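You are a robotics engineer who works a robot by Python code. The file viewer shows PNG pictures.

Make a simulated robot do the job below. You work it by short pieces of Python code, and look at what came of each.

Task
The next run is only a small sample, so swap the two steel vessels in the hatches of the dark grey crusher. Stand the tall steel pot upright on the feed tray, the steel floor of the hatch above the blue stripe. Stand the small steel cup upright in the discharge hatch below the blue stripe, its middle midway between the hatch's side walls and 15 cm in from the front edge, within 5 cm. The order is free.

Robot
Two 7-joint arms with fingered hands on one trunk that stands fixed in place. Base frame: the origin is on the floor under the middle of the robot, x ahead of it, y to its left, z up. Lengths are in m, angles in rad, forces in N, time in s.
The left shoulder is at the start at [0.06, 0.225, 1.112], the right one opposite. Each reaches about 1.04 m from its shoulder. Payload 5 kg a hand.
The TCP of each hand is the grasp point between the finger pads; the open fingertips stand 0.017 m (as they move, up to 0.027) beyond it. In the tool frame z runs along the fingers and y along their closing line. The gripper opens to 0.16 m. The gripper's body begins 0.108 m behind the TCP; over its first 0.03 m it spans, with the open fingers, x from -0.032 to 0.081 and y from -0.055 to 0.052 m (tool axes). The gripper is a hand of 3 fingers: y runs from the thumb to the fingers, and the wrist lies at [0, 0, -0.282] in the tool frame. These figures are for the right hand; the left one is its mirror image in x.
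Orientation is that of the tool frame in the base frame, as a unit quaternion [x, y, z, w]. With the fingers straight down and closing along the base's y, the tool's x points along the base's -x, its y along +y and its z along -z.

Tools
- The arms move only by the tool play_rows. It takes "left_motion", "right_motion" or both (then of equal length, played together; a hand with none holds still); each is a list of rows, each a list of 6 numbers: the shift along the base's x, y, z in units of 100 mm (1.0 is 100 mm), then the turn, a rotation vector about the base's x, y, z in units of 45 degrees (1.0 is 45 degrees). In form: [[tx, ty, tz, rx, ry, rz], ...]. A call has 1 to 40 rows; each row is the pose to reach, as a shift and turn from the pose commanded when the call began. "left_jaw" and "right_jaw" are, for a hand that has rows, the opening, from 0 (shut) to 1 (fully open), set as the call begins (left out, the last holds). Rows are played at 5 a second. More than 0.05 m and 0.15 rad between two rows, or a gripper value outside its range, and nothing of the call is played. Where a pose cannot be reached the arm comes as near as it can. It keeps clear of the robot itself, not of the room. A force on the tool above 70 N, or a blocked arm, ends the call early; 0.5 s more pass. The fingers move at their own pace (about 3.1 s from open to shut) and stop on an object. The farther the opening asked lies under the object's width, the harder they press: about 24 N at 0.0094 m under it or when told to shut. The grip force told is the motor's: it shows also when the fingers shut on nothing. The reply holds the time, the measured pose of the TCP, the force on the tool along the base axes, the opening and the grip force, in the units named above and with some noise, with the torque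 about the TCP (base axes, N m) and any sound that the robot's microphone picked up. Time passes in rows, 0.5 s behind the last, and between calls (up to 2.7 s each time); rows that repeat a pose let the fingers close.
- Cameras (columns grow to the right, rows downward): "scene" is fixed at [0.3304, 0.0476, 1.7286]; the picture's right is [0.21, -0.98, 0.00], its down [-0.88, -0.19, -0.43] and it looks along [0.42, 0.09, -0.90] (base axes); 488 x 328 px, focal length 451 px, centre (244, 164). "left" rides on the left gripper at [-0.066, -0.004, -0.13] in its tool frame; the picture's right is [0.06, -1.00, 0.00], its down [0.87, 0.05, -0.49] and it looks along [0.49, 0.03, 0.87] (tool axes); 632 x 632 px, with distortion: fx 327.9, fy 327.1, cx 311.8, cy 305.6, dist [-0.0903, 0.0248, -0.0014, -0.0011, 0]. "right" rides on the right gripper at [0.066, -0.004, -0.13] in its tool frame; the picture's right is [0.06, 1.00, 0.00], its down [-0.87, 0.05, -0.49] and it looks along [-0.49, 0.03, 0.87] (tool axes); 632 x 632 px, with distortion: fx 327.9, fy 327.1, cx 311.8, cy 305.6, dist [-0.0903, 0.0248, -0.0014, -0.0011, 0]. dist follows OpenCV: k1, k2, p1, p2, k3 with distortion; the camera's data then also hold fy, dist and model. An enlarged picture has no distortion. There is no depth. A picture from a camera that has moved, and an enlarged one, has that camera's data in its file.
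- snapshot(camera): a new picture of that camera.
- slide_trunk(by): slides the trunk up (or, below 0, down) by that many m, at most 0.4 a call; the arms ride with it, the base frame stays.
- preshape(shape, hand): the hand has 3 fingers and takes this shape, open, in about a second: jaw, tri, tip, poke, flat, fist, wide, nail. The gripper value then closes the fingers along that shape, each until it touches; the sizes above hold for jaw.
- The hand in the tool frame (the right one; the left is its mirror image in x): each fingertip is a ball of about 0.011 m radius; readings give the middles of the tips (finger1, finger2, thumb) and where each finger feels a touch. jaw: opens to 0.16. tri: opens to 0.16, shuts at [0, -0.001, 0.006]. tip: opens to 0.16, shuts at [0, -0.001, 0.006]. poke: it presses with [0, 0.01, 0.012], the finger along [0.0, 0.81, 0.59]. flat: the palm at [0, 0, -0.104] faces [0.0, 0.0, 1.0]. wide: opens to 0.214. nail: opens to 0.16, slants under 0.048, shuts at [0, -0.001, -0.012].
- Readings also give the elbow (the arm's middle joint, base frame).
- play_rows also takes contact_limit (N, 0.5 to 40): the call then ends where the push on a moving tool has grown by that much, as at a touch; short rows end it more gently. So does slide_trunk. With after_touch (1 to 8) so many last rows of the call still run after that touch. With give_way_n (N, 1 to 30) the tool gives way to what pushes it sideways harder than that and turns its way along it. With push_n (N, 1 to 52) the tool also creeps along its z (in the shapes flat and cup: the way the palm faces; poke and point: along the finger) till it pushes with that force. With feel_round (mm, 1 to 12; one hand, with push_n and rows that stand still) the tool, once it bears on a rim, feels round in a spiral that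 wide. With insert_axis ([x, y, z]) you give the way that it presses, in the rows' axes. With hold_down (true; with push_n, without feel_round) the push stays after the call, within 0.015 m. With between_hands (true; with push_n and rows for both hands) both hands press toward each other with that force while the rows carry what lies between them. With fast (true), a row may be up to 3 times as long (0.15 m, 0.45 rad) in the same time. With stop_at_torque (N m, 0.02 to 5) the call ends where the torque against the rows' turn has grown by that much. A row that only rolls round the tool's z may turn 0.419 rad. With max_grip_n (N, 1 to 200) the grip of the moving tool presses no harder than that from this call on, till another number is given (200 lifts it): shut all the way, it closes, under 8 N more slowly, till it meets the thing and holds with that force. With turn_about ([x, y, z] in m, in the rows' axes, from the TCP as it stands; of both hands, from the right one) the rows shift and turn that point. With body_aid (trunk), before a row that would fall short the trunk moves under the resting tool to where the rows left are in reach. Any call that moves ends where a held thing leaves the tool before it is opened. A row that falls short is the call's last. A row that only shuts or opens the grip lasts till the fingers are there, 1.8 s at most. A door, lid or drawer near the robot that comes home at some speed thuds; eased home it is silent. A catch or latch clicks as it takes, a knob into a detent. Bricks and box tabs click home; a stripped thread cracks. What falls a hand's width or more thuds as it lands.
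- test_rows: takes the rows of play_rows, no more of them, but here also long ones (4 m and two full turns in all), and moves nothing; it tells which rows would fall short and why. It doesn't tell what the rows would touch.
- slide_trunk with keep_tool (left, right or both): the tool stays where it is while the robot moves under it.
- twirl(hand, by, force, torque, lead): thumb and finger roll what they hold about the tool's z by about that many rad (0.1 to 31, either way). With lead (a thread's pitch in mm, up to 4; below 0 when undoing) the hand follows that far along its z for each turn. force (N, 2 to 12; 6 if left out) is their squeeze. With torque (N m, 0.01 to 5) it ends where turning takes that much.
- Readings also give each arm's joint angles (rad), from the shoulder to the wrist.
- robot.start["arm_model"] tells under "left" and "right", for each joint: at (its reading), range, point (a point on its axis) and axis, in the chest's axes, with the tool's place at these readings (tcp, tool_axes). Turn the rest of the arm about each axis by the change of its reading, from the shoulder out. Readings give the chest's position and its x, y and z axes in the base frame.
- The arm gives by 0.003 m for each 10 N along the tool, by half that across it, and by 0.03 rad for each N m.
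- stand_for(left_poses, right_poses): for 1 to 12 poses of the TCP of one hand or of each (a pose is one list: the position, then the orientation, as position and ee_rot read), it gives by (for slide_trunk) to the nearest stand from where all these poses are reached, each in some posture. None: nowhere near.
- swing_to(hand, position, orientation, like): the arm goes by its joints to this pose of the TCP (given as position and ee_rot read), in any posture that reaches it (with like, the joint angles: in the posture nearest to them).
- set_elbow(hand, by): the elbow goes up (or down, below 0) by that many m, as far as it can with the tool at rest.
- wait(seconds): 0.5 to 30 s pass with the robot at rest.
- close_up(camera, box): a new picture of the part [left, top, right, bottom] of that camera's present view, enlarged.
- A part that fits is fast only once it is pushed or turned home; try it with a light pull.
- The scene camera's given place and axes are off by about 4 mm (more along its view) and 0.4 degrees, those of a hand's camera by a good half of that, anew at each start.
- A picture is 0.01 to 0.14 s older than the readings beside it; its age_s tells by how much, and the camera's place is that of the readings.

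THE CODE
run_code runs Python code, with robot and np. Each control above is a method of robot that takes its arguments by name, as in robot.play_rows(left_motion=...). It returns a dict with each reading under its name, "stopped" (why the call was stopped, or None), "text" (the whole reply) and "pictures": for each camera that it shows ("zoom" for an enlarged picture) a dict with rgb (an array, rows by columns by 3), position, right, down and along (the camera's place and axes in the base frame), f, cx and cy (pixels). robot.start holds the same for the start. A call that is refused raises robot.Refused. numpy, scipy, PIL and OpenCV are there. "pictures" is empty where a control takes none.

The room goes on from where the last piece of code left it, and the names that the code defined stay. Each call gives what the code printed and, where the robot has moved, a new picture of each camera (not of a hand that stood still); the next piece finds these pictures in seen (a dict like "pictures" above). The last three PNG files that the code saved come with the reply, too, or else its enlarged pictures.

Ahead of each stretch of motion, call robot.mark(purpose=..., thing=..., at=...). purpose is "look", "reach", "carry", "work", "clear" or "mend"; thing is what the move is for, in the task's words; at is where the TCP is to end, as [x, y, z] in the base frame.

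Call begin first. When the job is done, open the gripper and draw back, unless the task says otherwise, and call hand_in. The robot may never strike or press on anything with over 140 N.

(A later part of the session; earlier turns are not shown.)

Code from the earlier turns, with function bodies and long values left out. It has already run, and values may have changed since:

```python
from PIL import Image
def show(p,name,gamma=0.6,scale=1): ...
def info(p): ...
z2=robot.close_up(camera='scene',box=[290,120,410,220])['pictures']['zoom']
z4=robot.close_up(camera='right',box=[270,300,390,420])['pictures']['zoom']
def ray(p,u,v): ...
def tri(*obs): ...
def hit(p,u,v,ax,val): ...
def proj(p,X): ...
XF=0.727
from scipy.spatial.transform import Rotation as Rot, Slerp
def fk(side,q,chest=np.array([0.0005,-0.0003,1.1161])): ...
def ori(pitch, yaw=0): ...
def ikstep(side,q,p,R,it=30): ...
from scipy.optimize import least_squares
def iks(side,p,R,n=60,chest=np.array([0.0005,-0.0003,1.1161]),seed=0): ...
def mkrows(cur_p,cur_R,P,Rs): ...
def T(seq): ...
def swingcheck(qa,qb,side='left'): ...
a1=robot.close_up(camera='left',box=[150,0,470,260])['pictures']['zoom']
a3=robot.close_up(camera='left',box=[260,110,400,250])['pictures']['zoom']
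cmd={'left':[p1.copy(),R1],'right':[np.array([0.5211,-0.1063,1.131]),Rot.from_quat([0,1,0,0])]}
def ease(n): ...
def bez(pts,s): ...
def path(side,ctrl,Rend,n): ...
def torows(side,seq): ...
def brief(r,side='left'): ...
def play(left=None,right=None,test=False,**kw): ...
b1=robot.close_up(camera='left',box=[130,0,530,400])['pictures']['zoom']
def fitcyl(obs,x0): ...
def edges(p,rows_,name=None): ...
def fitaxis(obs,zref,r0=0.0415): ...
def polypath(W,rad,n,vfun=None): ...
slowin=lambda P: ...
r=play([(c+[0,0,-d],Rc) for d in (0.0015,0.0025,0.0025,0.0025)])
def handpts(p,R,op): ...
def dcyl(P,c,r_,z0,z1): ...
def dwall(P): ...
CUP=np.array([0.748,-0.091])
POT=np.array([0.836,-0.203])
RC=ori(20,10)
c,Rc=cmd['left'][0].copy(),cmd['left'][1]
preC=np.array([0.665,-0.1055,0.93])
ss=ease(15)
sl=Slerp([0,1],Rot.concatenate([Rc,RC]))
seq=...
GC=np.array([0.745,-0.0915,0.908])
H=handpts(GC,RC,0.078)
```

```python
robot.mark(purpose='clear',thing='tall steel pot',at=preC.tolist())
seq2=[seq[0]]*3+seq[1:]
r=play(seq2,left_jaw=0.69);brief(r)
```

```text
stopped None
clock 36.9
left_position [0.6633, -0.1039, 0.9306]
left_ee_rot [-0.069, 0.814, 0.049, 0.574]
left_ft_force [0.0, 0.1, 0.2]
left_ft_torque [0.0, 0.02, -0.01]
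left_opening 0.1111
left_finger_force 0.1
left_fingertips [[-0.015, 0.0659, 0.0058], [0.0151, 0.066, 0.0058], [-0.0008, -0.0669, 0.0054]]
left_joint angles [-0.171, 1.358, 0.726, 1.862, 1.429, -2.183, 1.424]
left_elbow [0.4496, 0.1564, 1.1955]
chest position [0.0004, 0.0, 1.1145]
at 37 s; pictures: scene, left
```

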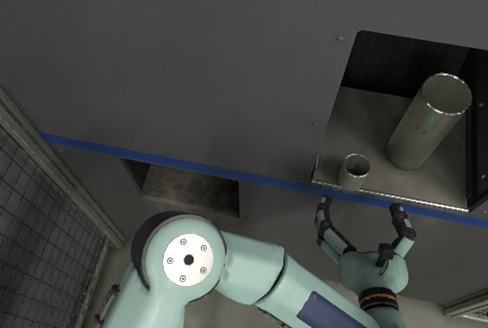

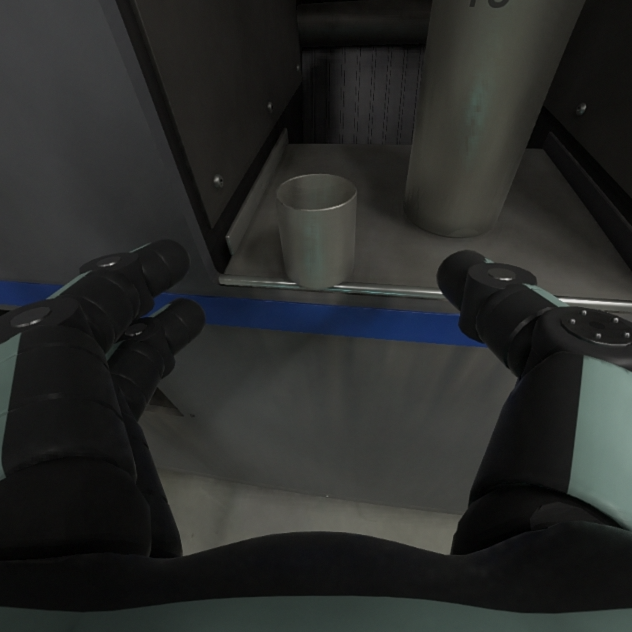

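```python
d1=robot.close_up(camera='left',box=[200,140,380,320])['pictures']['zoom'];info(d1);show(d1,'d1.png',0.6)
d2=robot.close_up(camera='scene',box=[290,150,430,310])['pictures']['zoom'];info(d2);show(d2,'d2.png',0.6,2)
```

```text
{'position': array([ 0.5642, -0.1271,  1.0357]), 'right': array([ 0.1491, -0.987 , -0.0596]), 'down': array([-0.7531, -0.0744, -0.6536]), 'along': array([ 0.6407,  0.1424, -0.7544]), 'f': 1116.7, 'cx': 392.6, 'cy': 582.0, 'age_s': 0.038} (632, 632, 3)
{'position': array([0.3304, 0.0476, 1.7286]), 'right': array([ 0.2074, -0.9782,  0.    ]), 'down': array([-0.8822, -0.1871, -0.4322]), 'along': array([ 0.4228,  0.0896, -0.9018]), 'f': 923.7, 'cx': 6.2, 'cy': 28.7, 'age_s': 0.04} (328, 488, 3)
at 37 s; pictures: d1.png, d2.png
```

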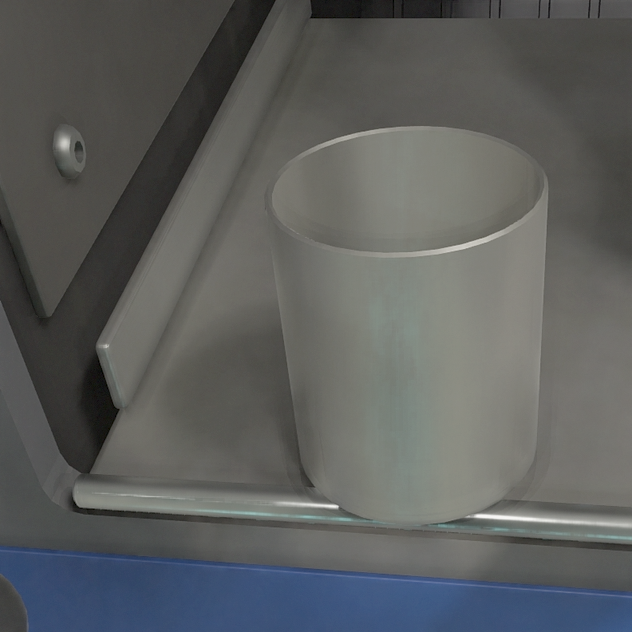

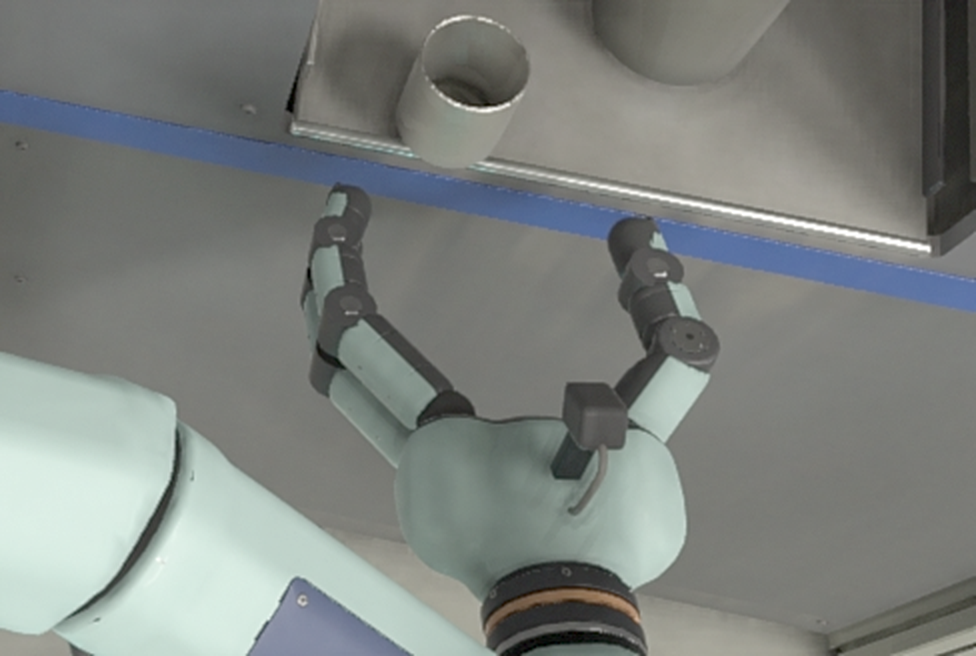

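```python
def fitcirc(obs,x0,fixz=None):
    def f(x):
        z=x[2] if fixz is None else fixz
        return [np.linalg.norm(hit(p,u,v,2,z)[:2]-x[:2])-x[3] for p,u,v in obs]+[1e-6*x[2]]
    rr=least_squares(f,x0);return rr.x,np.abs(rr.fun).max()
rimL=[(d1,266,200),(d1,548,183),(d1,415,127),(d1,395,257),(d1,300,241),(d1,500,236),(d1,320,146),(d1,510,146)]
rimR=[(z4,124,394),(z4,329,394),(z4,226,322),(z4,226,467)]
rimS=[(z2,223,146),(z2,311,152),(z2,265,111),(z2,268,186)]
print(fitcirc(rimL+rimR+rimS,[0.748,-0.091,0.93,0.026]))
print(fitcirc(rimL,[0.748,-0.091,0.93,0.026],0.9305))
for zt in (0.864,0.867,0.87): print(zt,hit(d1,415,525,2,zt),hit(d1,302,468,2,zt),hit(d1,536,462,2,zt))
print('bead end',tri((d1,76,492),(z4,497,197),(z2,122,201)))
print('jamb',hit(d1,0,400,0,XF),hit(d1,50,498,0,XF))
print('lip',tri((d1,103,347),(z4,487,319)))
Rl=Rot.from_quat(r['left_ee_rot']);pl=np.array(r['left_position'])
print('knuckle in tool',Rl.inv().apply(tri((seen['left'],30,317),(d2,351/2,305/2))[0]-pl))
```

```text
(array([ 0.7517, -0.0927,  0.9272,  0.025 ]), np.float64(0.0033732224502681755))
(array([ 0.7464, -0.0955,  0.    ,  0.0236]), np.float64(0.001845563816801274))
0.864 [ 0.7264 -0.0971  0.864 ] [ 0.7416 -0.0692  0.864 ] [ 0.7481 -0.1212  0.864 ]
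0.867 [ 0.7235 -0.0976  0.867 ] [ 0.7385 -0.0703  0.867 ] [ 0.7448 -0.1213  0.867 ]
0.87 [ 0.7207 -0.0981  0.87  ] [ 0.7354 -0.0713  0.87  ] [ 0.7416 -0.1214  0.87  ]
bead end (array([ 0.7302, -0.016 ,  0.8614]), [0.0027, 0.0021, 0.0024])
jamb [ 0.727  -0.0123  0.8922] [ 0.727  -0.0145  0.8641]
lip (array([ 0.7677, -0.0146,  0.8733]), [0.0016, 0.0016])
knuckle in tool [-0.0259  0.0708 -0.0635]
at 37 s; pictures: none, as the robot has not moved
```

```python
for p,u,v in rimL: print(hit(p,u,v,2,0.9305))
from PIL import ImageDraw
def overlay(p,circs,name,gamma=0.6,sc=1.5):
    I=Image.fromarray((255*(p['rgb']/255.)**gamma).astype(np.uint8));I=I.resize((int(I.width*sc),int(I.height*sc)),Image.LANCZOS);D=ImageDraw.Draw(I)
    th=np.linspace(0,2*np.pi,48)
    for (x,y,z,rr),col in circs:
        for u,v in proj(p,np.stack([x+rr*np.cos(th),y+rr*np.sin(th),z+0*th],1))*sc: D.ellipse([u-1.5,v-1.5,u+1.5,v+1.5],fill=col)
    I.save(name)
overlay(d1,[((0.748,-0.095,0.9305,0.0255),'red'),((0.748,-0.095,0.867,0.0255),'red')],'o.png')
```

```text
[ 0.7411 -0.0709  0.9305]
[ 0.7492 -0.1208  0.9305]
[ 0.7686 -0.0942  0.9305]
[ 0.7246 -0.0969  0.9305]
[ 0.7284 -0.0799  0.9305]
[ 0.7318 -0.1138  0.9305]
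[ 0.7607 -0.0771  0.9305]
[ 0.762  -0.113   0.9305]
at 37 s; pictures: o.png
```

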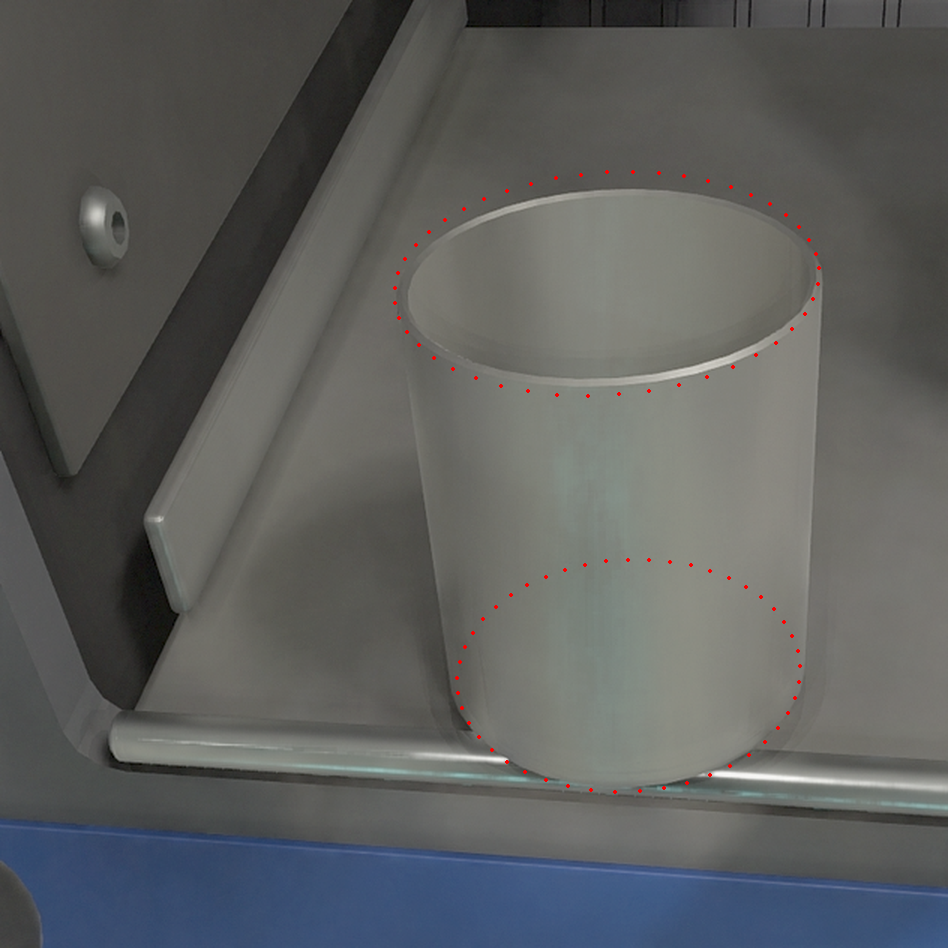

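```python
def fitrim(obs,c0,fixc=None):
    def f(x):
        c=x[:3];n=np.array([x[3],x[4],1]);n/=np.linalg.norm(n);out=[]
        for p,u,v in obs:
            o,d=ray(p,u,v);X=o+d*((c-o)@n)/(d@n);out.append(np.linalg.norm(X-c)-x[5])
        if fixc is not None: out.append(c[2]-fixc)
        return out
    rr=least_squares(f,c0);return rr.x,np.abs(rr.fun).max()
print('left',fitrim(rimL,[0.748,-0.095,0.93,0,0,0.025],0.9305))
print('right+scene',fitrim(rimR+rimS,[0.748,-0.091,0.93,0,0,0.025]))
sil=[(d1,270,240),(d1,285,350),(d1,300,455),(d1,547,220),(d1,543,340),(d1,537,450)]
print('axis L',fitaxis(sil,0.908,0.0255))
L4=seen['left']
e1=robot.close_up(camera='left',box=[380,0,632,252])['pictures']['zoom'];info(e1);show(e1,'e1.png',0.55)
```

```text
left (array([ 0.7467, -0.0954,  0.9305,  0.0707,  0.0039,  0.0252]), np.float64(0.0004477899161861171))
right+scene (array([ 0.7472, -0.0905,  0.933 ,  0.0737,  0.0624,  0.0259]), np.float64(0.0006153248628902701))
axis L (array([ 0.5565, -0.1536,  0.0938,  0.0091]), np.float64(2.7678962298167964e-06))
{'position': array([ 0.5642, -0.1271,  1.0357]), 'right': array([ 0.1491, -0.987 , -0.0596]), 'down': array([-0.7531, -0.0744, -0.6536]), 'along': array([ 0.6407,  0.1424, -0.7544]), 'f': 740.1, 'cx': -155.1, 'cy': 751.1, 'age_s': 0.038} (632, 632, 3)
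at 37 s; pictures: e1.png
```

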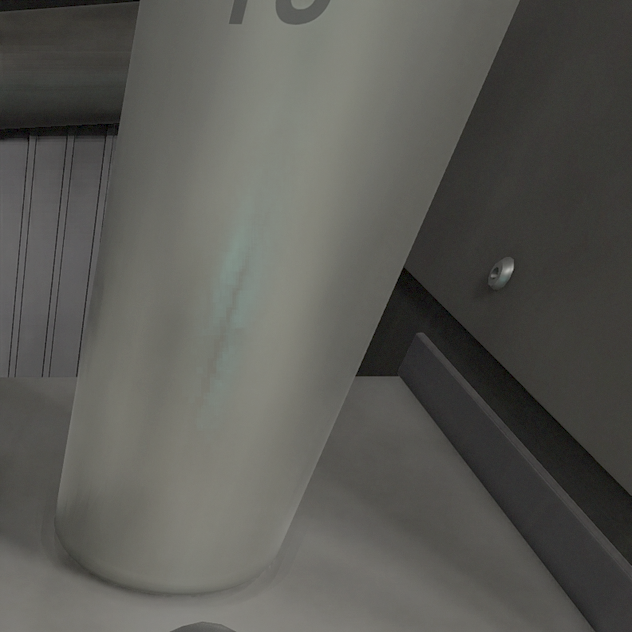

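```python
cmd['left'][0]=np.array([0.6635,-0.1046,0.9306])
RC2=ori(22,10);GC=np.array([0.742,-0.0935,0.909])
robot.mark(purpose='reach',thing='small steel cup',at=GC.tolist())
r=play(path('left',[[0.70,-0.1005,0.915],GC],RC2,9),left_jaw=0.5);brief(r)
```

```text
stopped None
clock 39.0
left_position [0.7419, -0.0946, 0.9093]
left_ee_rot [-0.073, 0.826, 0.049, 0.557]
left_ft_force [0.5, -0.3, -0.9]
left_ft_torque [0.0, 0.01, 0.0]
left_opening 0.0794
left_finger_force 0.0
left_fingertips [[-0.0157, 0.0501, 0.006], [0.0158, 0.0504, 0.006], [0.0001, -0.0516, 0.0045]]
left_joint angles [-0.096, 1.408, 0.737, 1.655, 1.21, -1.902, 1.138]
left_elbow [0.4566, 0.1754, 1.1685]
chest position [0.0005, 0.0005, 1.118]
at 39 s; pictures: scene, left
```

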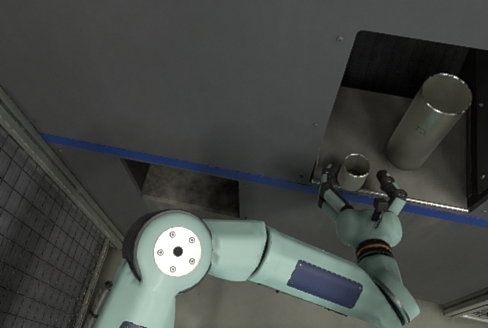

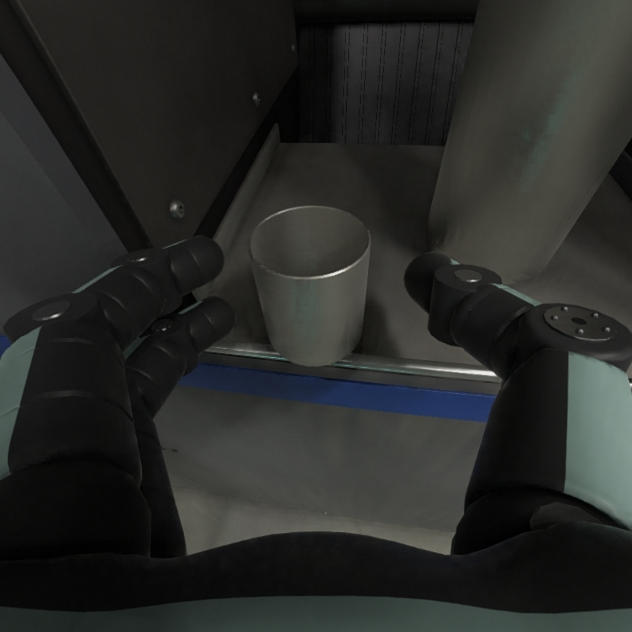

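```python
L5=seen['left']
f1=robot.close_up(camera='left',box=[170,170,470,400])['pictures']['zoom'];show(f1,'f1.png',0.6)
f2=robot.close_up(camera='scene',box=[305,140,415,230])['pictures']['zoom'];show(f2,'f2.png',0.6,2)
rim5=[(L5,250,244),(L5,371,237),(L5,312,206),(L5,308,279),(L5,270,270),(L5,350,266),(L5,272,215),(L5,352,214)]
x,e=fitrim(rim5,[0.748,-0.095,0.93,0,0,0.025],0.9305);print(x,e)
Rl=Rot.from_quat(r['left_ee_rot']);pl=np.array(r['left_position'])
ax=x[:3]+np.array([x[3],x[4],1])*(0.907-x[2]);print('axis in tool',Rl.inv().apply(ax-pl))
```

```text
[ 0.7529 -0.0963  0.9305  0.0689  0.0022  0.0249] 0.0005605634229555907
axis in tool [-0.0012 -0.0034  0.0092]
at 39 s; pictures: f1.png, f2.png
```

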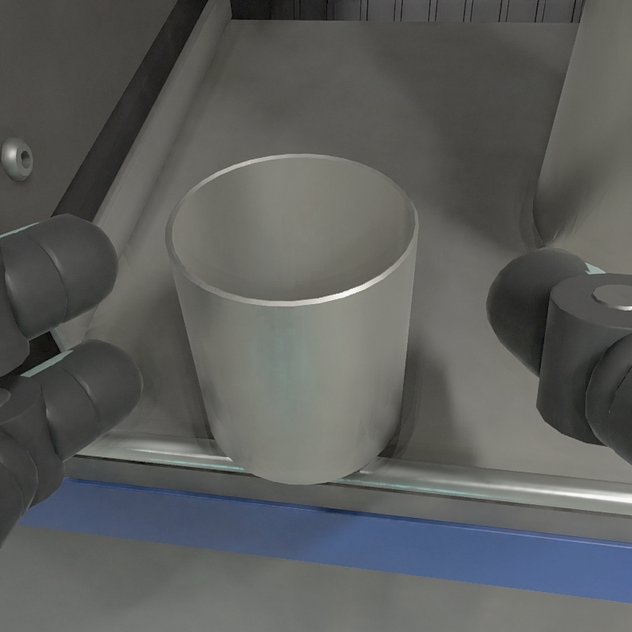

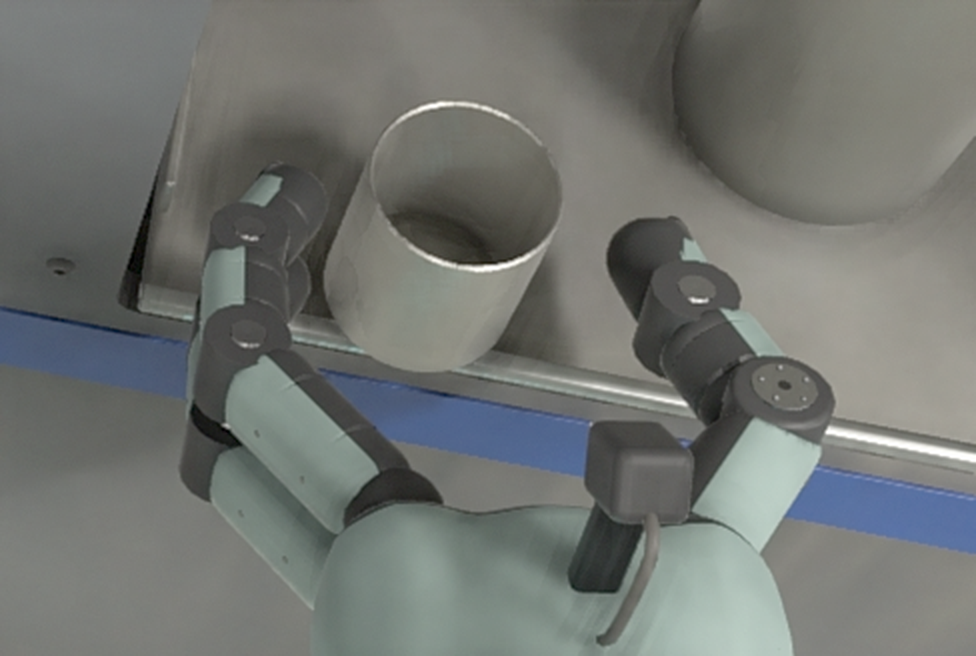

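```python
tips=Rl.apply(r['left_fingertips'])+pl;print(tips)
print('scene proj',proj(f2,tips)*2,'left proj',proj(f1,tips))
rimF=[(f2,u/2,v/2) for u,v in [(370,180),(562,195),(450,102),(475,269),(395,122),(535,135),(405,243),(535,247)]]
for zz in (0.925,0.9305): print(fitrim(rimF,[0.748,-0.091,0.93,0,0,0.025],zz))
rimf1=[(f1,u,v) for u,v in [(166,238),(419,225),(300,154),(285,306),(200,180),(390,183),(200,287),(380,280)]]
for zz in (0.925,0.9305): print(fitrim(rimf1,[0.748,-0.091,0.93,0,0,0.025],zz))
print(fitrim(rimF+rimf1,[0.748,-0.091,0.93,0.07,0,0.025]))
I=Image.fromarray((255*(f2['rgb']/255.)**0.6).astype(np.uint8)).resize((976,656),Image.LANCZOS);D=ImageDraw.Draw(I)
for t_ in tips:
    u,v=proj(f2,t_)[0]*2;rad=0.011*f2['f']*2/((t_-f2['position'])@f2['along']);D.ellipse([u-rad,v-rad,u+rad,v+rad],outline='red')
I.save('o.png')
I=Image.fromarray((255*(f1['rgb']/255.)**0.6).astype(np.uint8));D=ImageDraw.Draw(I)
for t_ in tips:
    u,v=proj(f1,t_)[0];rad=0.011*f1['f']/((t_-f1['position'])@f1['along']);D.ellipse([u-rad,v-rad,u+rad,v+rad],outline='red')
I.save('o2.png')
```

```text
[[ 0.7444 -0.0433  0.9216]
 [ 0.7327 -0.045   0.8924]
 [ 0.755  -0.1447  0.9075]]
scene proj [[283.8764 177.0731]
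 [266.5731 260.4157]
 [647.0603 234.1144]] left proj [[ 46.7237 264.462 ]
 [ 78.0598 388.6099]
 [517.1889 306.2376]]
(array([ 0.7508, -0.0912,  0.925 ,  0.0469,  0.0294,  0.0256]), np.float64(0.0002934525302586283))
(array([ 0.7479, -0.0903,  0.9305,  0.0469,  0.0294,  0.0255]), np.float64(0.0002914438415651255))
(array([ 0.7589, -0.0944,  0.925 ,  0.0707, -0.0191,  0.0268]), np.float64(0.0005489429709834674))
(array([ 0.7524, -0.0958,  0.9305,  0.0707, -0.0191,  0.0252]), np.float64(0.0005165550954343463))
(array([ 0.7498, -0.0929,  0.9309,  0.0342,  0.0686,  0.0252]), np.float64(0.004437753990106822))
at 39 s; pictures: o.png, o2.png
```

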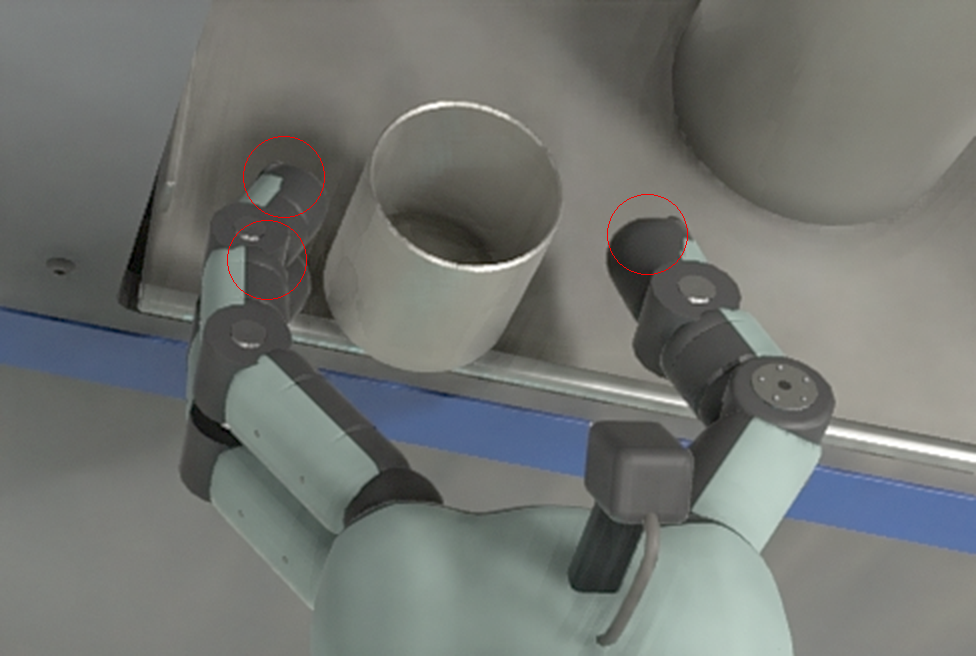

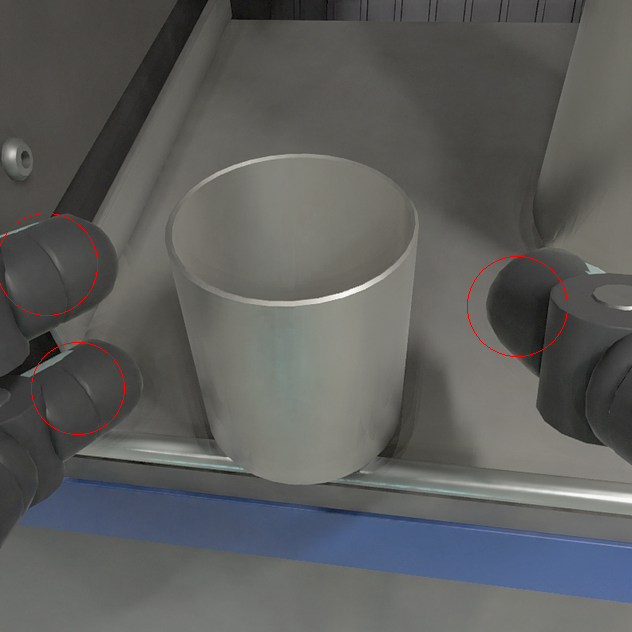

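```python
GC2=GC+np.array([0.0075,0.0016,-0.0005])
robot.mark(purpose='reach',thing='small steel cup',at=GC2.tolist())
r=play([(GC2,RC2)]*6,left_jaw=0.0);brief(r);print(r.get('left_touch'),r.get('left_mean force'))
```

```text
stopped None
clock 40.6
left_position [0.7489, -0.0918, 0.9081]
left_ee_rot [-0.072, 0.825, 0.048, 0.558]
left_ft_force [-0.2, -0.6, -0.3]
left_ft_torque [-0.03, -0.01, 0.02]
left_opening 0.0484
left_finger_force 23.6
left_fingertips [[-0.0155, 0.0348, 0.0058], [0.0148, 0.0351, 0.006], [0.0001, -0.0358, 0.0047]]
left_joint angles [-0.091, 1.408, 0.733, 1.641, 1.192, -1.876, 1.117]
left_elbow [0.4553, 0.1791, 1.1687]
chest position [0.0006, 0.0006, 1.118]
[[-0.015, 0.027, 0.0065], [0.0149, 0.0258, 0.0067], [0.0003, -0.0258, 0.0037]] [0.05, 0.06, 0.04]
at 41 s; pictures: scene, left
```

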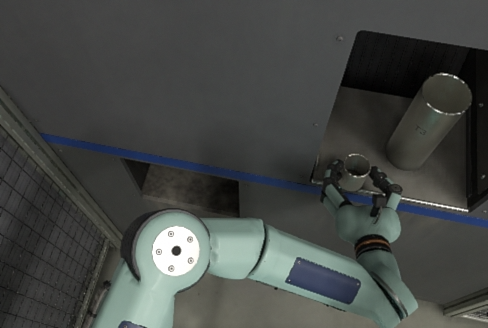

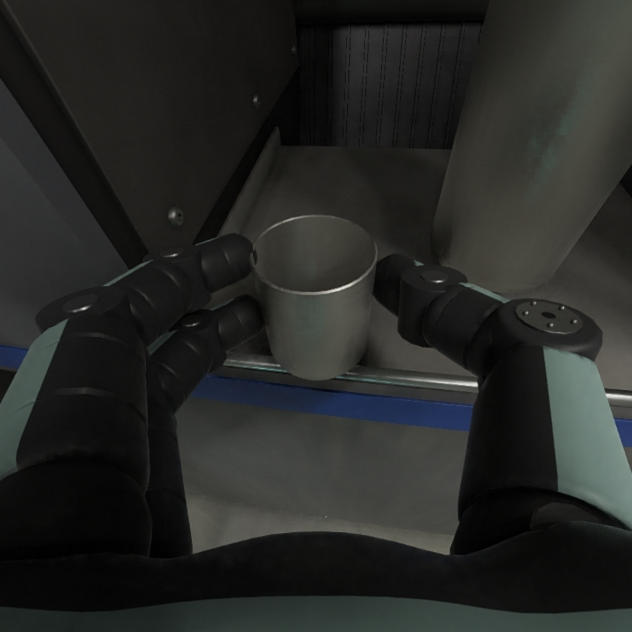

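```python
c=cmd['left'][0].copy();RD=ori(18,0)
slow2=lambda P:np.clip(1-(P[:,0]-0.65)/0.04*0.4,0.6,1)
PP,ss=polypath([c,c+[-0.002,0,0.022],[0.64,-0.10,0.932],[0.64,0.286,0.604],[0.675,0.286,0.603]],[(0.012,0.02),(0.05,0.07),(0.08,0.03)],27,slow2)
sl=Slerp([0,1],Rot.concatenate([RC2,RD]))
seq=[(p,sl(np.clip((s-0.1)/0.7,0,1))) for p,s in zip(PP,ss)]
print(np.linalg.norm(np.diff(PP,axis=0),axis=1).max())
print([ (round(dwall(handpts(p,R,0.05)),3)) for p,R in seq[:12]]);print(PP[:10])
t=robot.test_rows(left_motion=torows('left',seq+[(np.array([0.872,0.286,0.6]),RD),(np.array([0.872,0.286,0.577]),RD)]));print(t['text'])
if 'every row is in reach' in t['text']:
    robot.mark(purpose='carry',thing='small steel cup',at=[0.871,0.286,0.578])
    r=play(seq);brief(r);print(r.get('left_touch'))
```

```text
0.0314908007223957
[np.float64(0.015), np.float64(0.016), np.float64(0.02), np.float64(0.029), np.float64(0.038), np.float64(0.049), np.float64(0.062), np.float64(0.069), np.float64(0.069), np.float64(0.069), np.float64(0.068), np.float64(0.066)]
[[ 0.7491 -0.0919  0.9125]
 [ 0.7482 -0.0919  0.9207]
 [ 0.7398 -0.0925  0.9289]
 [ 0.7236 -0.0937  0.9308]
 [ 0.7048 -0.0951  0.9311]
 [ 0.6858 -0.0965  0.9313]
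 [ 0.6631 -0.0928  0.927 ]
 [ 0.6452 -0.0752  0.9112]
 [ 0.6401 -0.0517  0.891 ]
 [ 0.64   -0.0278  0.8706]]
every row is in reach
left fingertips at the last pose, as now bent (base frame): [[0.882, 0.32, 0.59], [0.873, 0.32, 0.561], [0.876, 0.249, 0.576]]
stopped None
clock 46.5
left_position [0.6743, 0.2841, 0.6039]
left_ee_rot [0.0, 0.807, -0.001, 0.591]
left_ft_force [0.5, -0.5, -2.1]
left_ft_torque [-0.06, 0.0, 0.02]
left_opening 0.0482
left_finger_force 23.6
left_fingertips [[-0.0155, 0.0348, 0.0058], [0.0141, 0.0344, 0.0059], [-0.0001, -0.0332, 0.0043]]
left_joint angles [0.375, 1.552, -0.157, 1.716, 0.23, -1.738, 1.859]
left_elbow [0.4306, 0.3593, 1.0323]
chest position [0.0006, 0.0007, 1.1181]
[[-0.0149, 0.0276, 0.0077], [0.0149, 0.0271, 0.0071], [-0.0009, -0.0263, 0.003]]
at 46 s; pictures: scene, left
```

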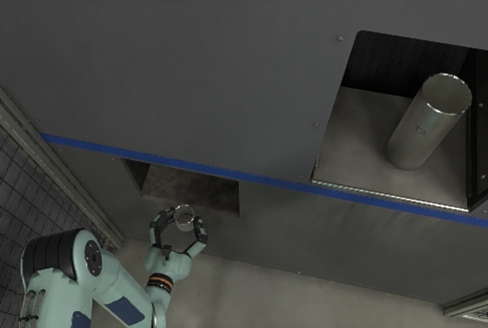

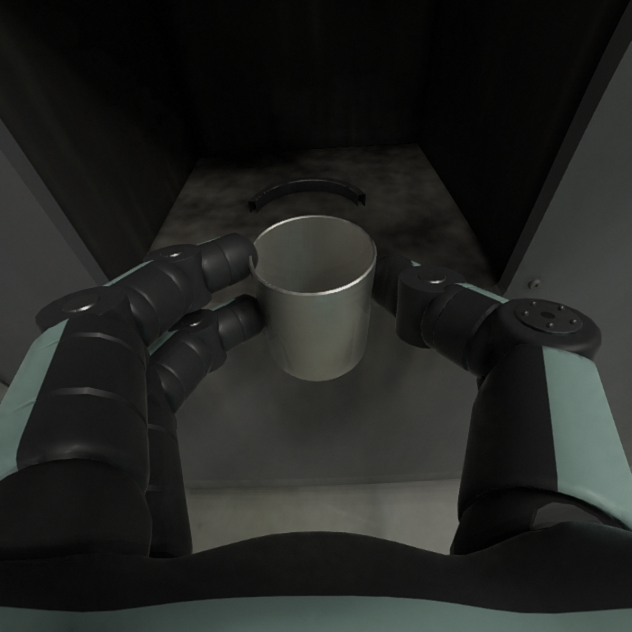

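```python
L6=seen['left']
g1=robot.close_up(camera='left',box=[230,120,390,280])['pictures']['zoom'];info(g1);show(g1,'g1.png',0.42)
g2=robot.close_up(camera='left',box=[230,200,400,390])['pictures']['zoom'];info(g2);show(g2,'g2.png',0.6)
g3=robot.close_up(camera='left',box=[90,0,560,330])['pictures']['zoom'];info(g3);show(g3,'g3.png',0.42)
```

```text
{'position': array([0.57  , 0.2803, 0.7057]), 'right': array([-0.0193, -0.9981, -0.0579]), 'down': array([-0.7323,  0.0535, -0.6788]), 'along': array([ 0.6807,  0.0294, -0.732 ]), 'f': 1246.9, 'cx': 322.3, 'cy': 729.4, 'age_s': 0.042} (632, 632, 3)
{'position': array([0.57  , 0.2803, 0.7057]), 'right': array([-0.0193, -0.9981, -0.0579]), 'down': array([-0.7323,  0.0535, -0.6788]), 'along': array([ 0.6807,  0.0294, -0.732 ]), 'f': 1072.0, 'cx': 304.9, 'cy': 351.2, 'age_s': 0.042} (632, 632, 3)
{'position': array([0.57  , 0.2803, 0.7057]), 'right': array([-0.0193, -0.9981, -0.0579]), 'down': array([-0.7323,  0.0535, -0.6788]), 'along': array([ 0.6807,  0.0294, -0.732 ]), 'f': 406.3, 'cx': 296.5, 'cy': 446.2, 'age_s': 0.042} (632, 632, 3)
at 46 s; pictures: g1.png, g2.png, g3.png
```

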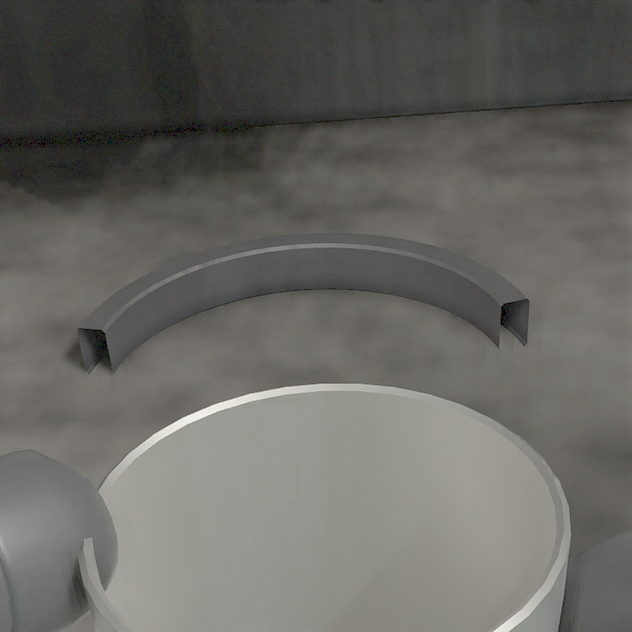

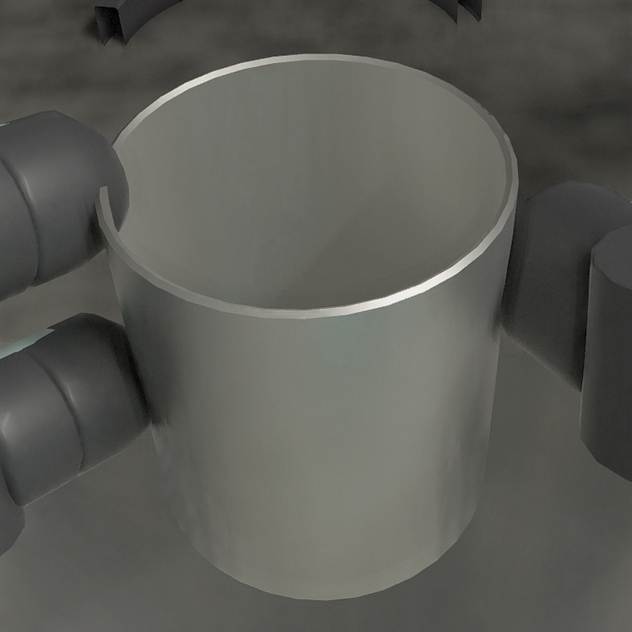

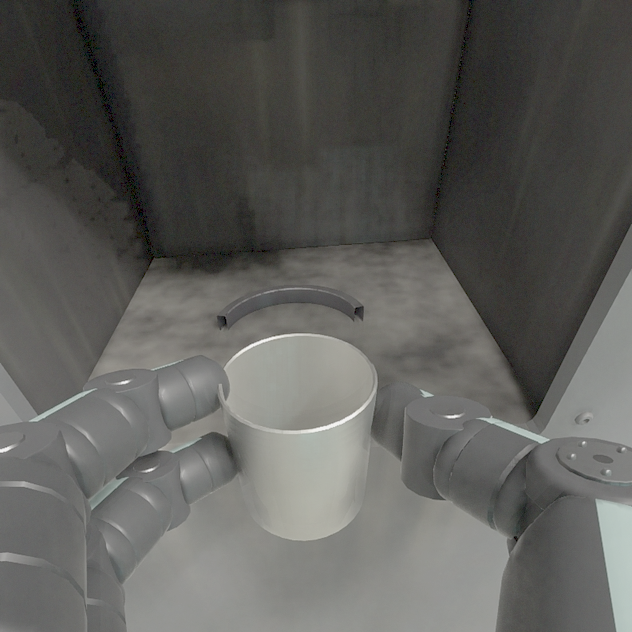

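```python
for zf in (0.532,0.535):
    print(zf)
    print(' inner foot',[hit(g1,u,v,2,zf).round(4).tolist() for u,v in [(112,375),(200,312),(330,289),(440,308),(499,350)]])
    print(' outer ends',hit(g1,88,375,2,zf),hit(g1,526,346,2,zf))
    print(' back corners',hit(g3,154,258,2,zf),hit(g3,431,238,2,zf))
    ft=hit(g1,330,289,2,zf);print(' top',hit(g1,328,246,0,ft[0]))
print('rail end',tri((g1,526,346),(a3,429,269),(b1,388,439)))
print('back corners',tri((g3,154,258),(a1,162,310),(b1,155,359)),tri((g3,431,238),(a1,486,287),(b1,455,340)))
print('bolt',tri((g3,585,418),(a1,580,510)),hit(g3,585,418,0,0.7255))
rimg=[(g2,u,v) for u,v in [(97,205),(518,180),(320,54),(305,319),(160,94),(460,93),(160,288),(450,280)]]
x,e=fitrim(rimg,[0.68,0.285,0.625,0,0,0.025],0.624);print(x,e,np.degrees(x[3:5]))
print('base front',hit(g2,318,600,0,x[0]-0.0255))
```

```text
0.532
 inner foot [[0.8628, 0.3402, 0.532], [0.8929, 0.3184, 0.532], [0.9012, 0.2818, 0.532], [0.8867, 0.252, 0.532], [0.8632, 0.2385, 0.532]]
 outer ends [0.8635 0.3466 0.532 ] [0.8643 0.2314 0.532 ]
 back corners [1.0189 0.4354 0.532 ] [1.022  0.1389 0.532 ]
 top [0.9012 0.2817 0.5446]
0.535
 inner foot [[0.8577, 0.3392, 0.535], [0.8873, 0.3177, 0.535], [0.8955, 0.2818, 0.535], [0.8812, 0.2524, 0.535], [0.8581, 0.2393, 0.535]]
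 outer ends [0.8584 0.3455 0.535 ] [0.8592 0.2322 0.535 ]
 back corners [1.0111 0.4327 0.535 ] [1.0142 0.1413 0.535 ]
 top [0.8955 0.2817 0.5474]
rail end (array([0.8751, 0.2286, 0.525 ]), [0.0011, 0.0015, 0.0008])
back corners (array([1.0269, 0.438 , 0.5291]), [0.0003, 0.0004, 0.0003]) (array([1.0364, 0.1326, 0.5252]), [0.0019, 0.0021, 0.001])
bolt (array([0.7354, 0.1226, 0.5378]), [0.0004, 0.0004]) [0.7255 0.1323 0.5484]
[ 0.6766  0.283   0.624  -0.0066 -0.0276  0.0259] 0.00019319000727312935 [-0.3805 -1.58  ]
base front [0.6511 0.285  0.5643]
at 46 s; pictures: none, as the robot has not moved
```

```python
RE=Rot.from_euler('x',-1.2,degrees=True)*ori(18.3,0)
c=cmd['left'][0].copy();PL=np.array([0.858,0.288,0.572])
s1=path('left',[[0.80,0.288,0.603],[0.858,0.288,0.603],PL+[0,0,0.008]],RE,11)
seq=s1+[(PL+[0,0,d],RE) for d in (0.0045,0.002,0.0,0.0,0.0)]
print(np.array([p for p,_ in seq]))
robot.mark(purpose='carry',thing='small steel cup',at=PL.tolist())
r=play(seq);brief(r);print(r.get('left_touch'),r.get('left_mean force'))
```

```text
[[0.6831 0.2861 0.603 ]
 [0.7048 0.2865 0.603 ]
 [0.7353 0.2869 0.6029]
 [0.7687 0.2873 0.6024]
 [0.7999 0.2876 0.6012]
 [0.825  0.2878 0.5988]
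 [0.8425 0.2879 0.595 ]
 [0.8525 0.288  0.5902]
 [0.8568 0.288  0.5853]
 [0.8579 0.288  0.5815]
 [0.858  0.288  0.58  ]
 [0.858  0.288  0.5765]
 [0.858  0.288  0.574 ]
 [0.858  0.288  0.572 ]
 [0.858  0.288  0.572 ]
 [0.858  0.288  0.572 ]]
stopped None
clock 49.7
left_position [0.8563, 0.2878, 0.5733]
left_ee_rot [-0.004, 0.809, -0.01, 0.587]
left_ft_force [-0.1, -1.3, 1.6]
left_ft_torque [0.05, -0.07, 0.03]
left_opening 0.0482
left_finger_force 23.8
left_fingertips [[-0.0155, 0.0348, 0.0058], [0.0141, 0.0344, 0.0059], [-0.0001, -0.0332, 0.0043]]
left_joint angles [0.251, 1.738, -0.253, 0.997, 0.072, -1.068, 1.857]
left_elbow [0.4337, 0.2906, 0.9753]
chest position [-0.0007, -0.0008, 1.1153]
[[-0.0153, 0.0273, 0.007], [0.0152, 0.0264, 0.0063], [0.0001, -0.0254, 0.0045]] [-0.56, -0.66, 1.48]
at 50 s; pictures: scene, left
```

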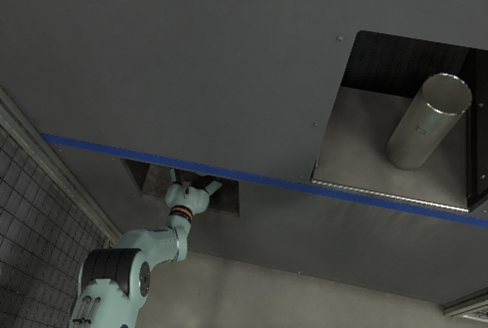

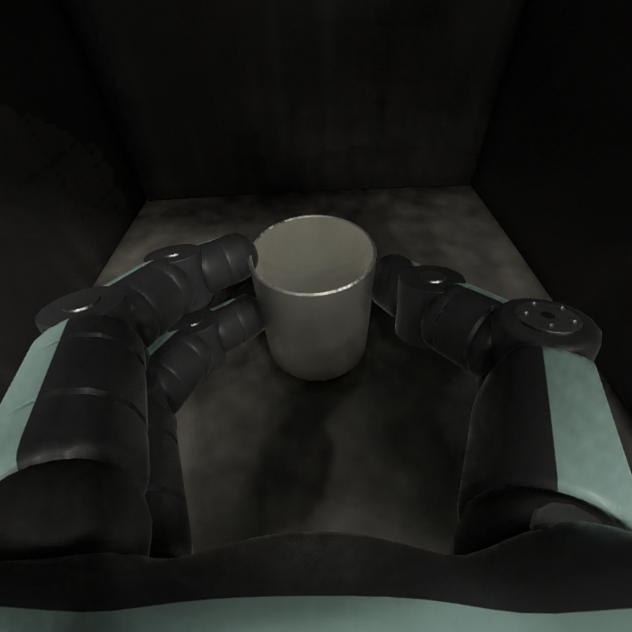

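```python
c=cmd['left'][0].copy();OUT=np.array([0.62,0.288,0.645])
seq=[(c,RE)]*3+path('left',[[0.80,0.288,0.598],OUT],ori(18,0),12)
robot.mark(purpose='clear',thing='small steel cup',at=OUT.tolist())
r=play(seq,left_jaw=0.44);print(r['text'])
```

```text
clock: 54.2
left_position: [0.6192, 0.2867, 0.6436]
left_ee_rot: [-0.004, 0.808, -0.001, 0.589]
left_ft_force: [-0.4, 0.1, 0.2]
left_ft_torque: [-0.01, 0.0, -0.01]
left_opening: 0.0702
left_finger_force: 0.1
left_shape: jaw
left_fingertips: [[-0.0154, 0.0451, 0.006], [0.0158, 0.0452, 0.006], [0.0001, -0.0466, 0.0046]]
left_joint angles: [0.443, 1.459, -0.129, 1.957, 0.253, -1.925, 1.859]
left_elbow: [0.422, 0.3955, 1.0575]
right_position: [0.4699, -0.421, 1.1714]
right_ee_rot: [0.0, 1.0, 0.0, 0.0]
right_ft_force: [0.5, -0.6, 0.0]
right_ft_torque: [0.02, -0.01, -0.03]
right_opening: 0.1601
right_finger_force: 0.0
right_shape: jaw
right_fingertips: [[0.0149, 0.0904, 0.0055], [-0.0152, 0.0895, 0.0056], [0.0006, -0.0918, 0.005]]
right_joint angles: [-0.098, 0.058, -0.279, 1.669, -0.824, 1.632, -2.18]
right_elbow: [0.1218, -0.3639, 1.4845]
left joints allow a turn about the tool's z of: [5.934, -2.967]
trunk travel left (down, up): [-0.499, 0.091]
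chest position: [0.001, -0.001, 1.1171]
chest axes: [[1.0, 0.0, -0.0001], [0.0, 1.0, 0.0002], [0.0001, -0.0002, 1.0]]
at 54 s; pictures: scene, left
```

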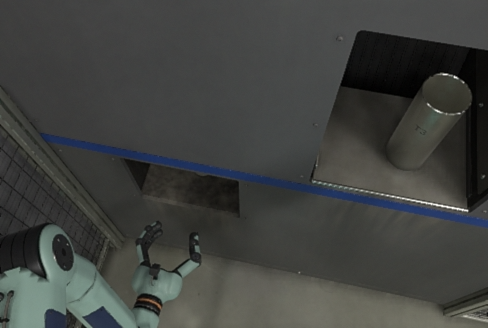

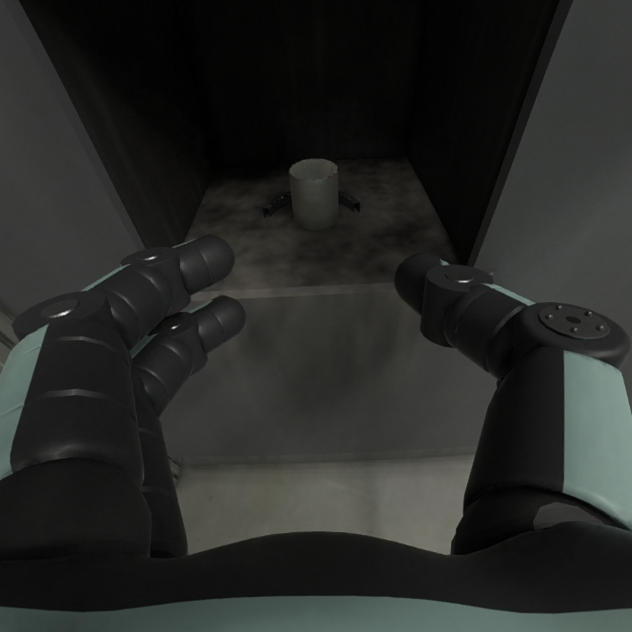

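```python
h1=robot.close_up(camera='left',box=[170,110,490,320])['pictures']['zoom'];info(h1)
overlay(h1,[((0.860,0.286,0.534,0.0255),'red'),((0.860,0.286,0.595,0.0255),'red')],'h1.png',0.45)
h2=robot.close_up(camera='scene',box=[310,50,488,220])['pictures']['zoom']
overlay(h2,[((0.830,-0.2,0.868,0.0415),'red'),((0.830,-0.2,1.09,0.0415),'red')],'h2.png',0.6,2)
L7=seen['left']
print('cup front',hit(L7,317,230,2,0.534),'edge',hit(L7,320,295,2,0.534),'walls',hit(L7,209,179,2,0.534),hit(L7,407,157,2,0.534))
print('stop ends',hit(L7,264,217,2,0.534),hit(L7,359,211,2,0.534))
```

```text
{'position': array([0.5162, 0.2834, 0.7465]), 'right': array([-0.0183, -0.9985, -0.0508]), 'down': array([-0.7327,  0.048 , -0.6789]), 'along': array([ 0.6804,  0.0248, -0.7324]), 'f': 616.5, 'cx': 277.8, 'cy': 495.9, 'age_s': 0.052} (632, 632, 3)
cup front [0.83   0.2826 0.534 ] edge [0.7263 0.2829 0.534 ] walls [0.9785 0.4374 0.534 ] [1.0163 0.1381 0.534 ]
stop ends [0.8638 0.3457 0.534 ] [0.8658 0.2307 0.534 ]
at 54 s; pictures: h1.png, h2.png
```

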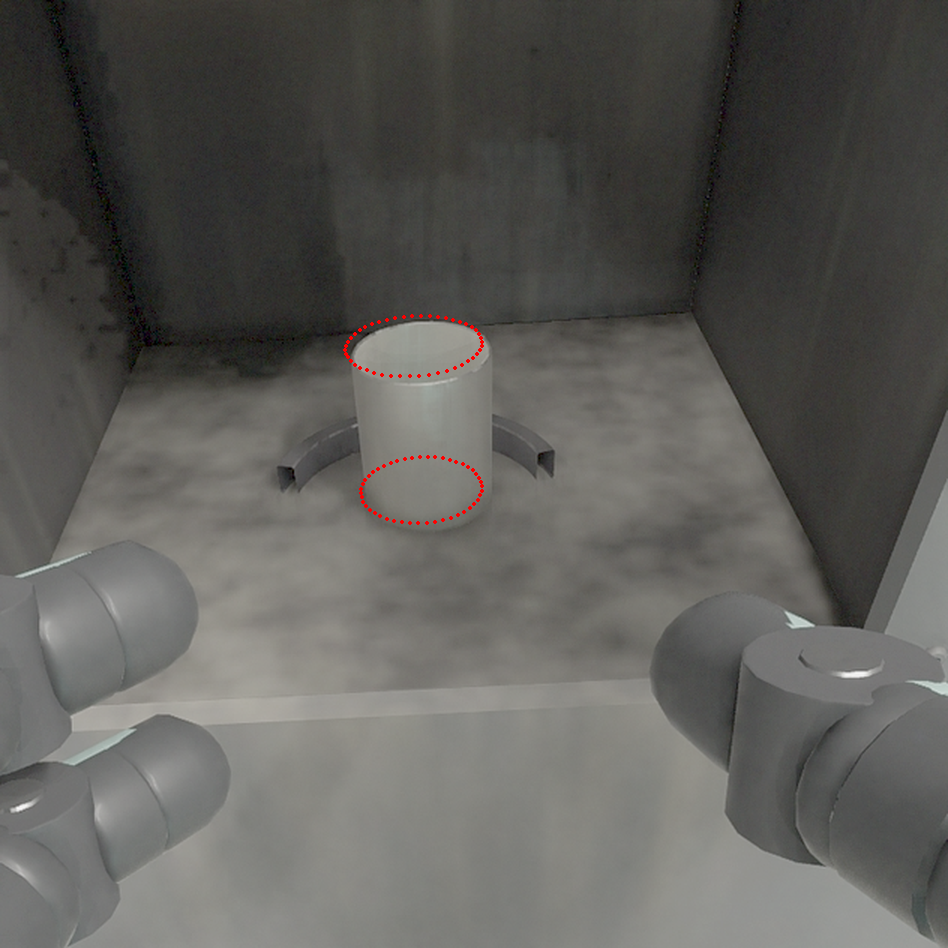

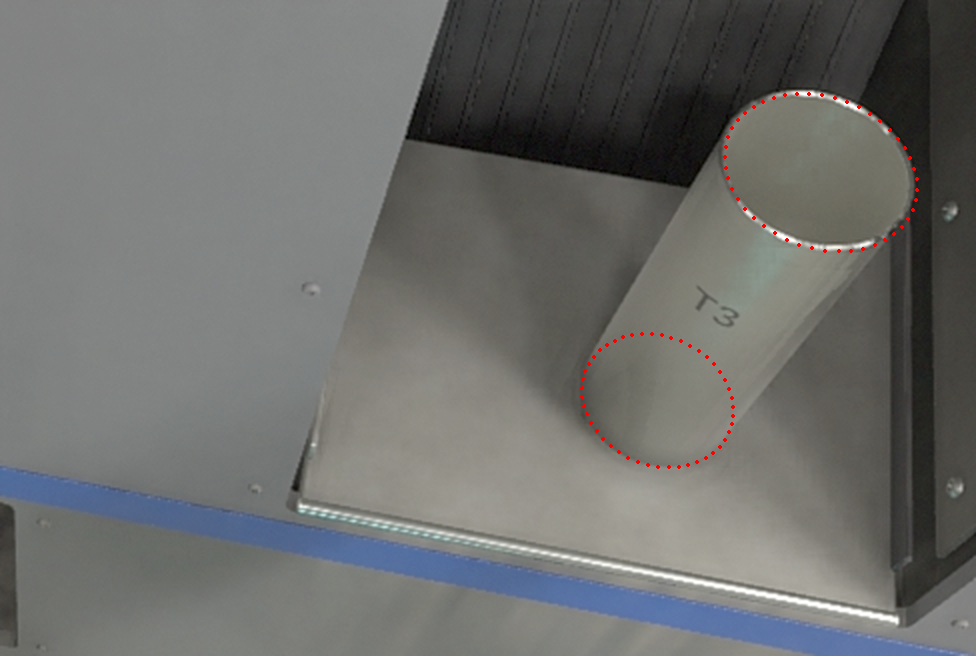

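Request:
hand_in()

```text
Handed in.
```

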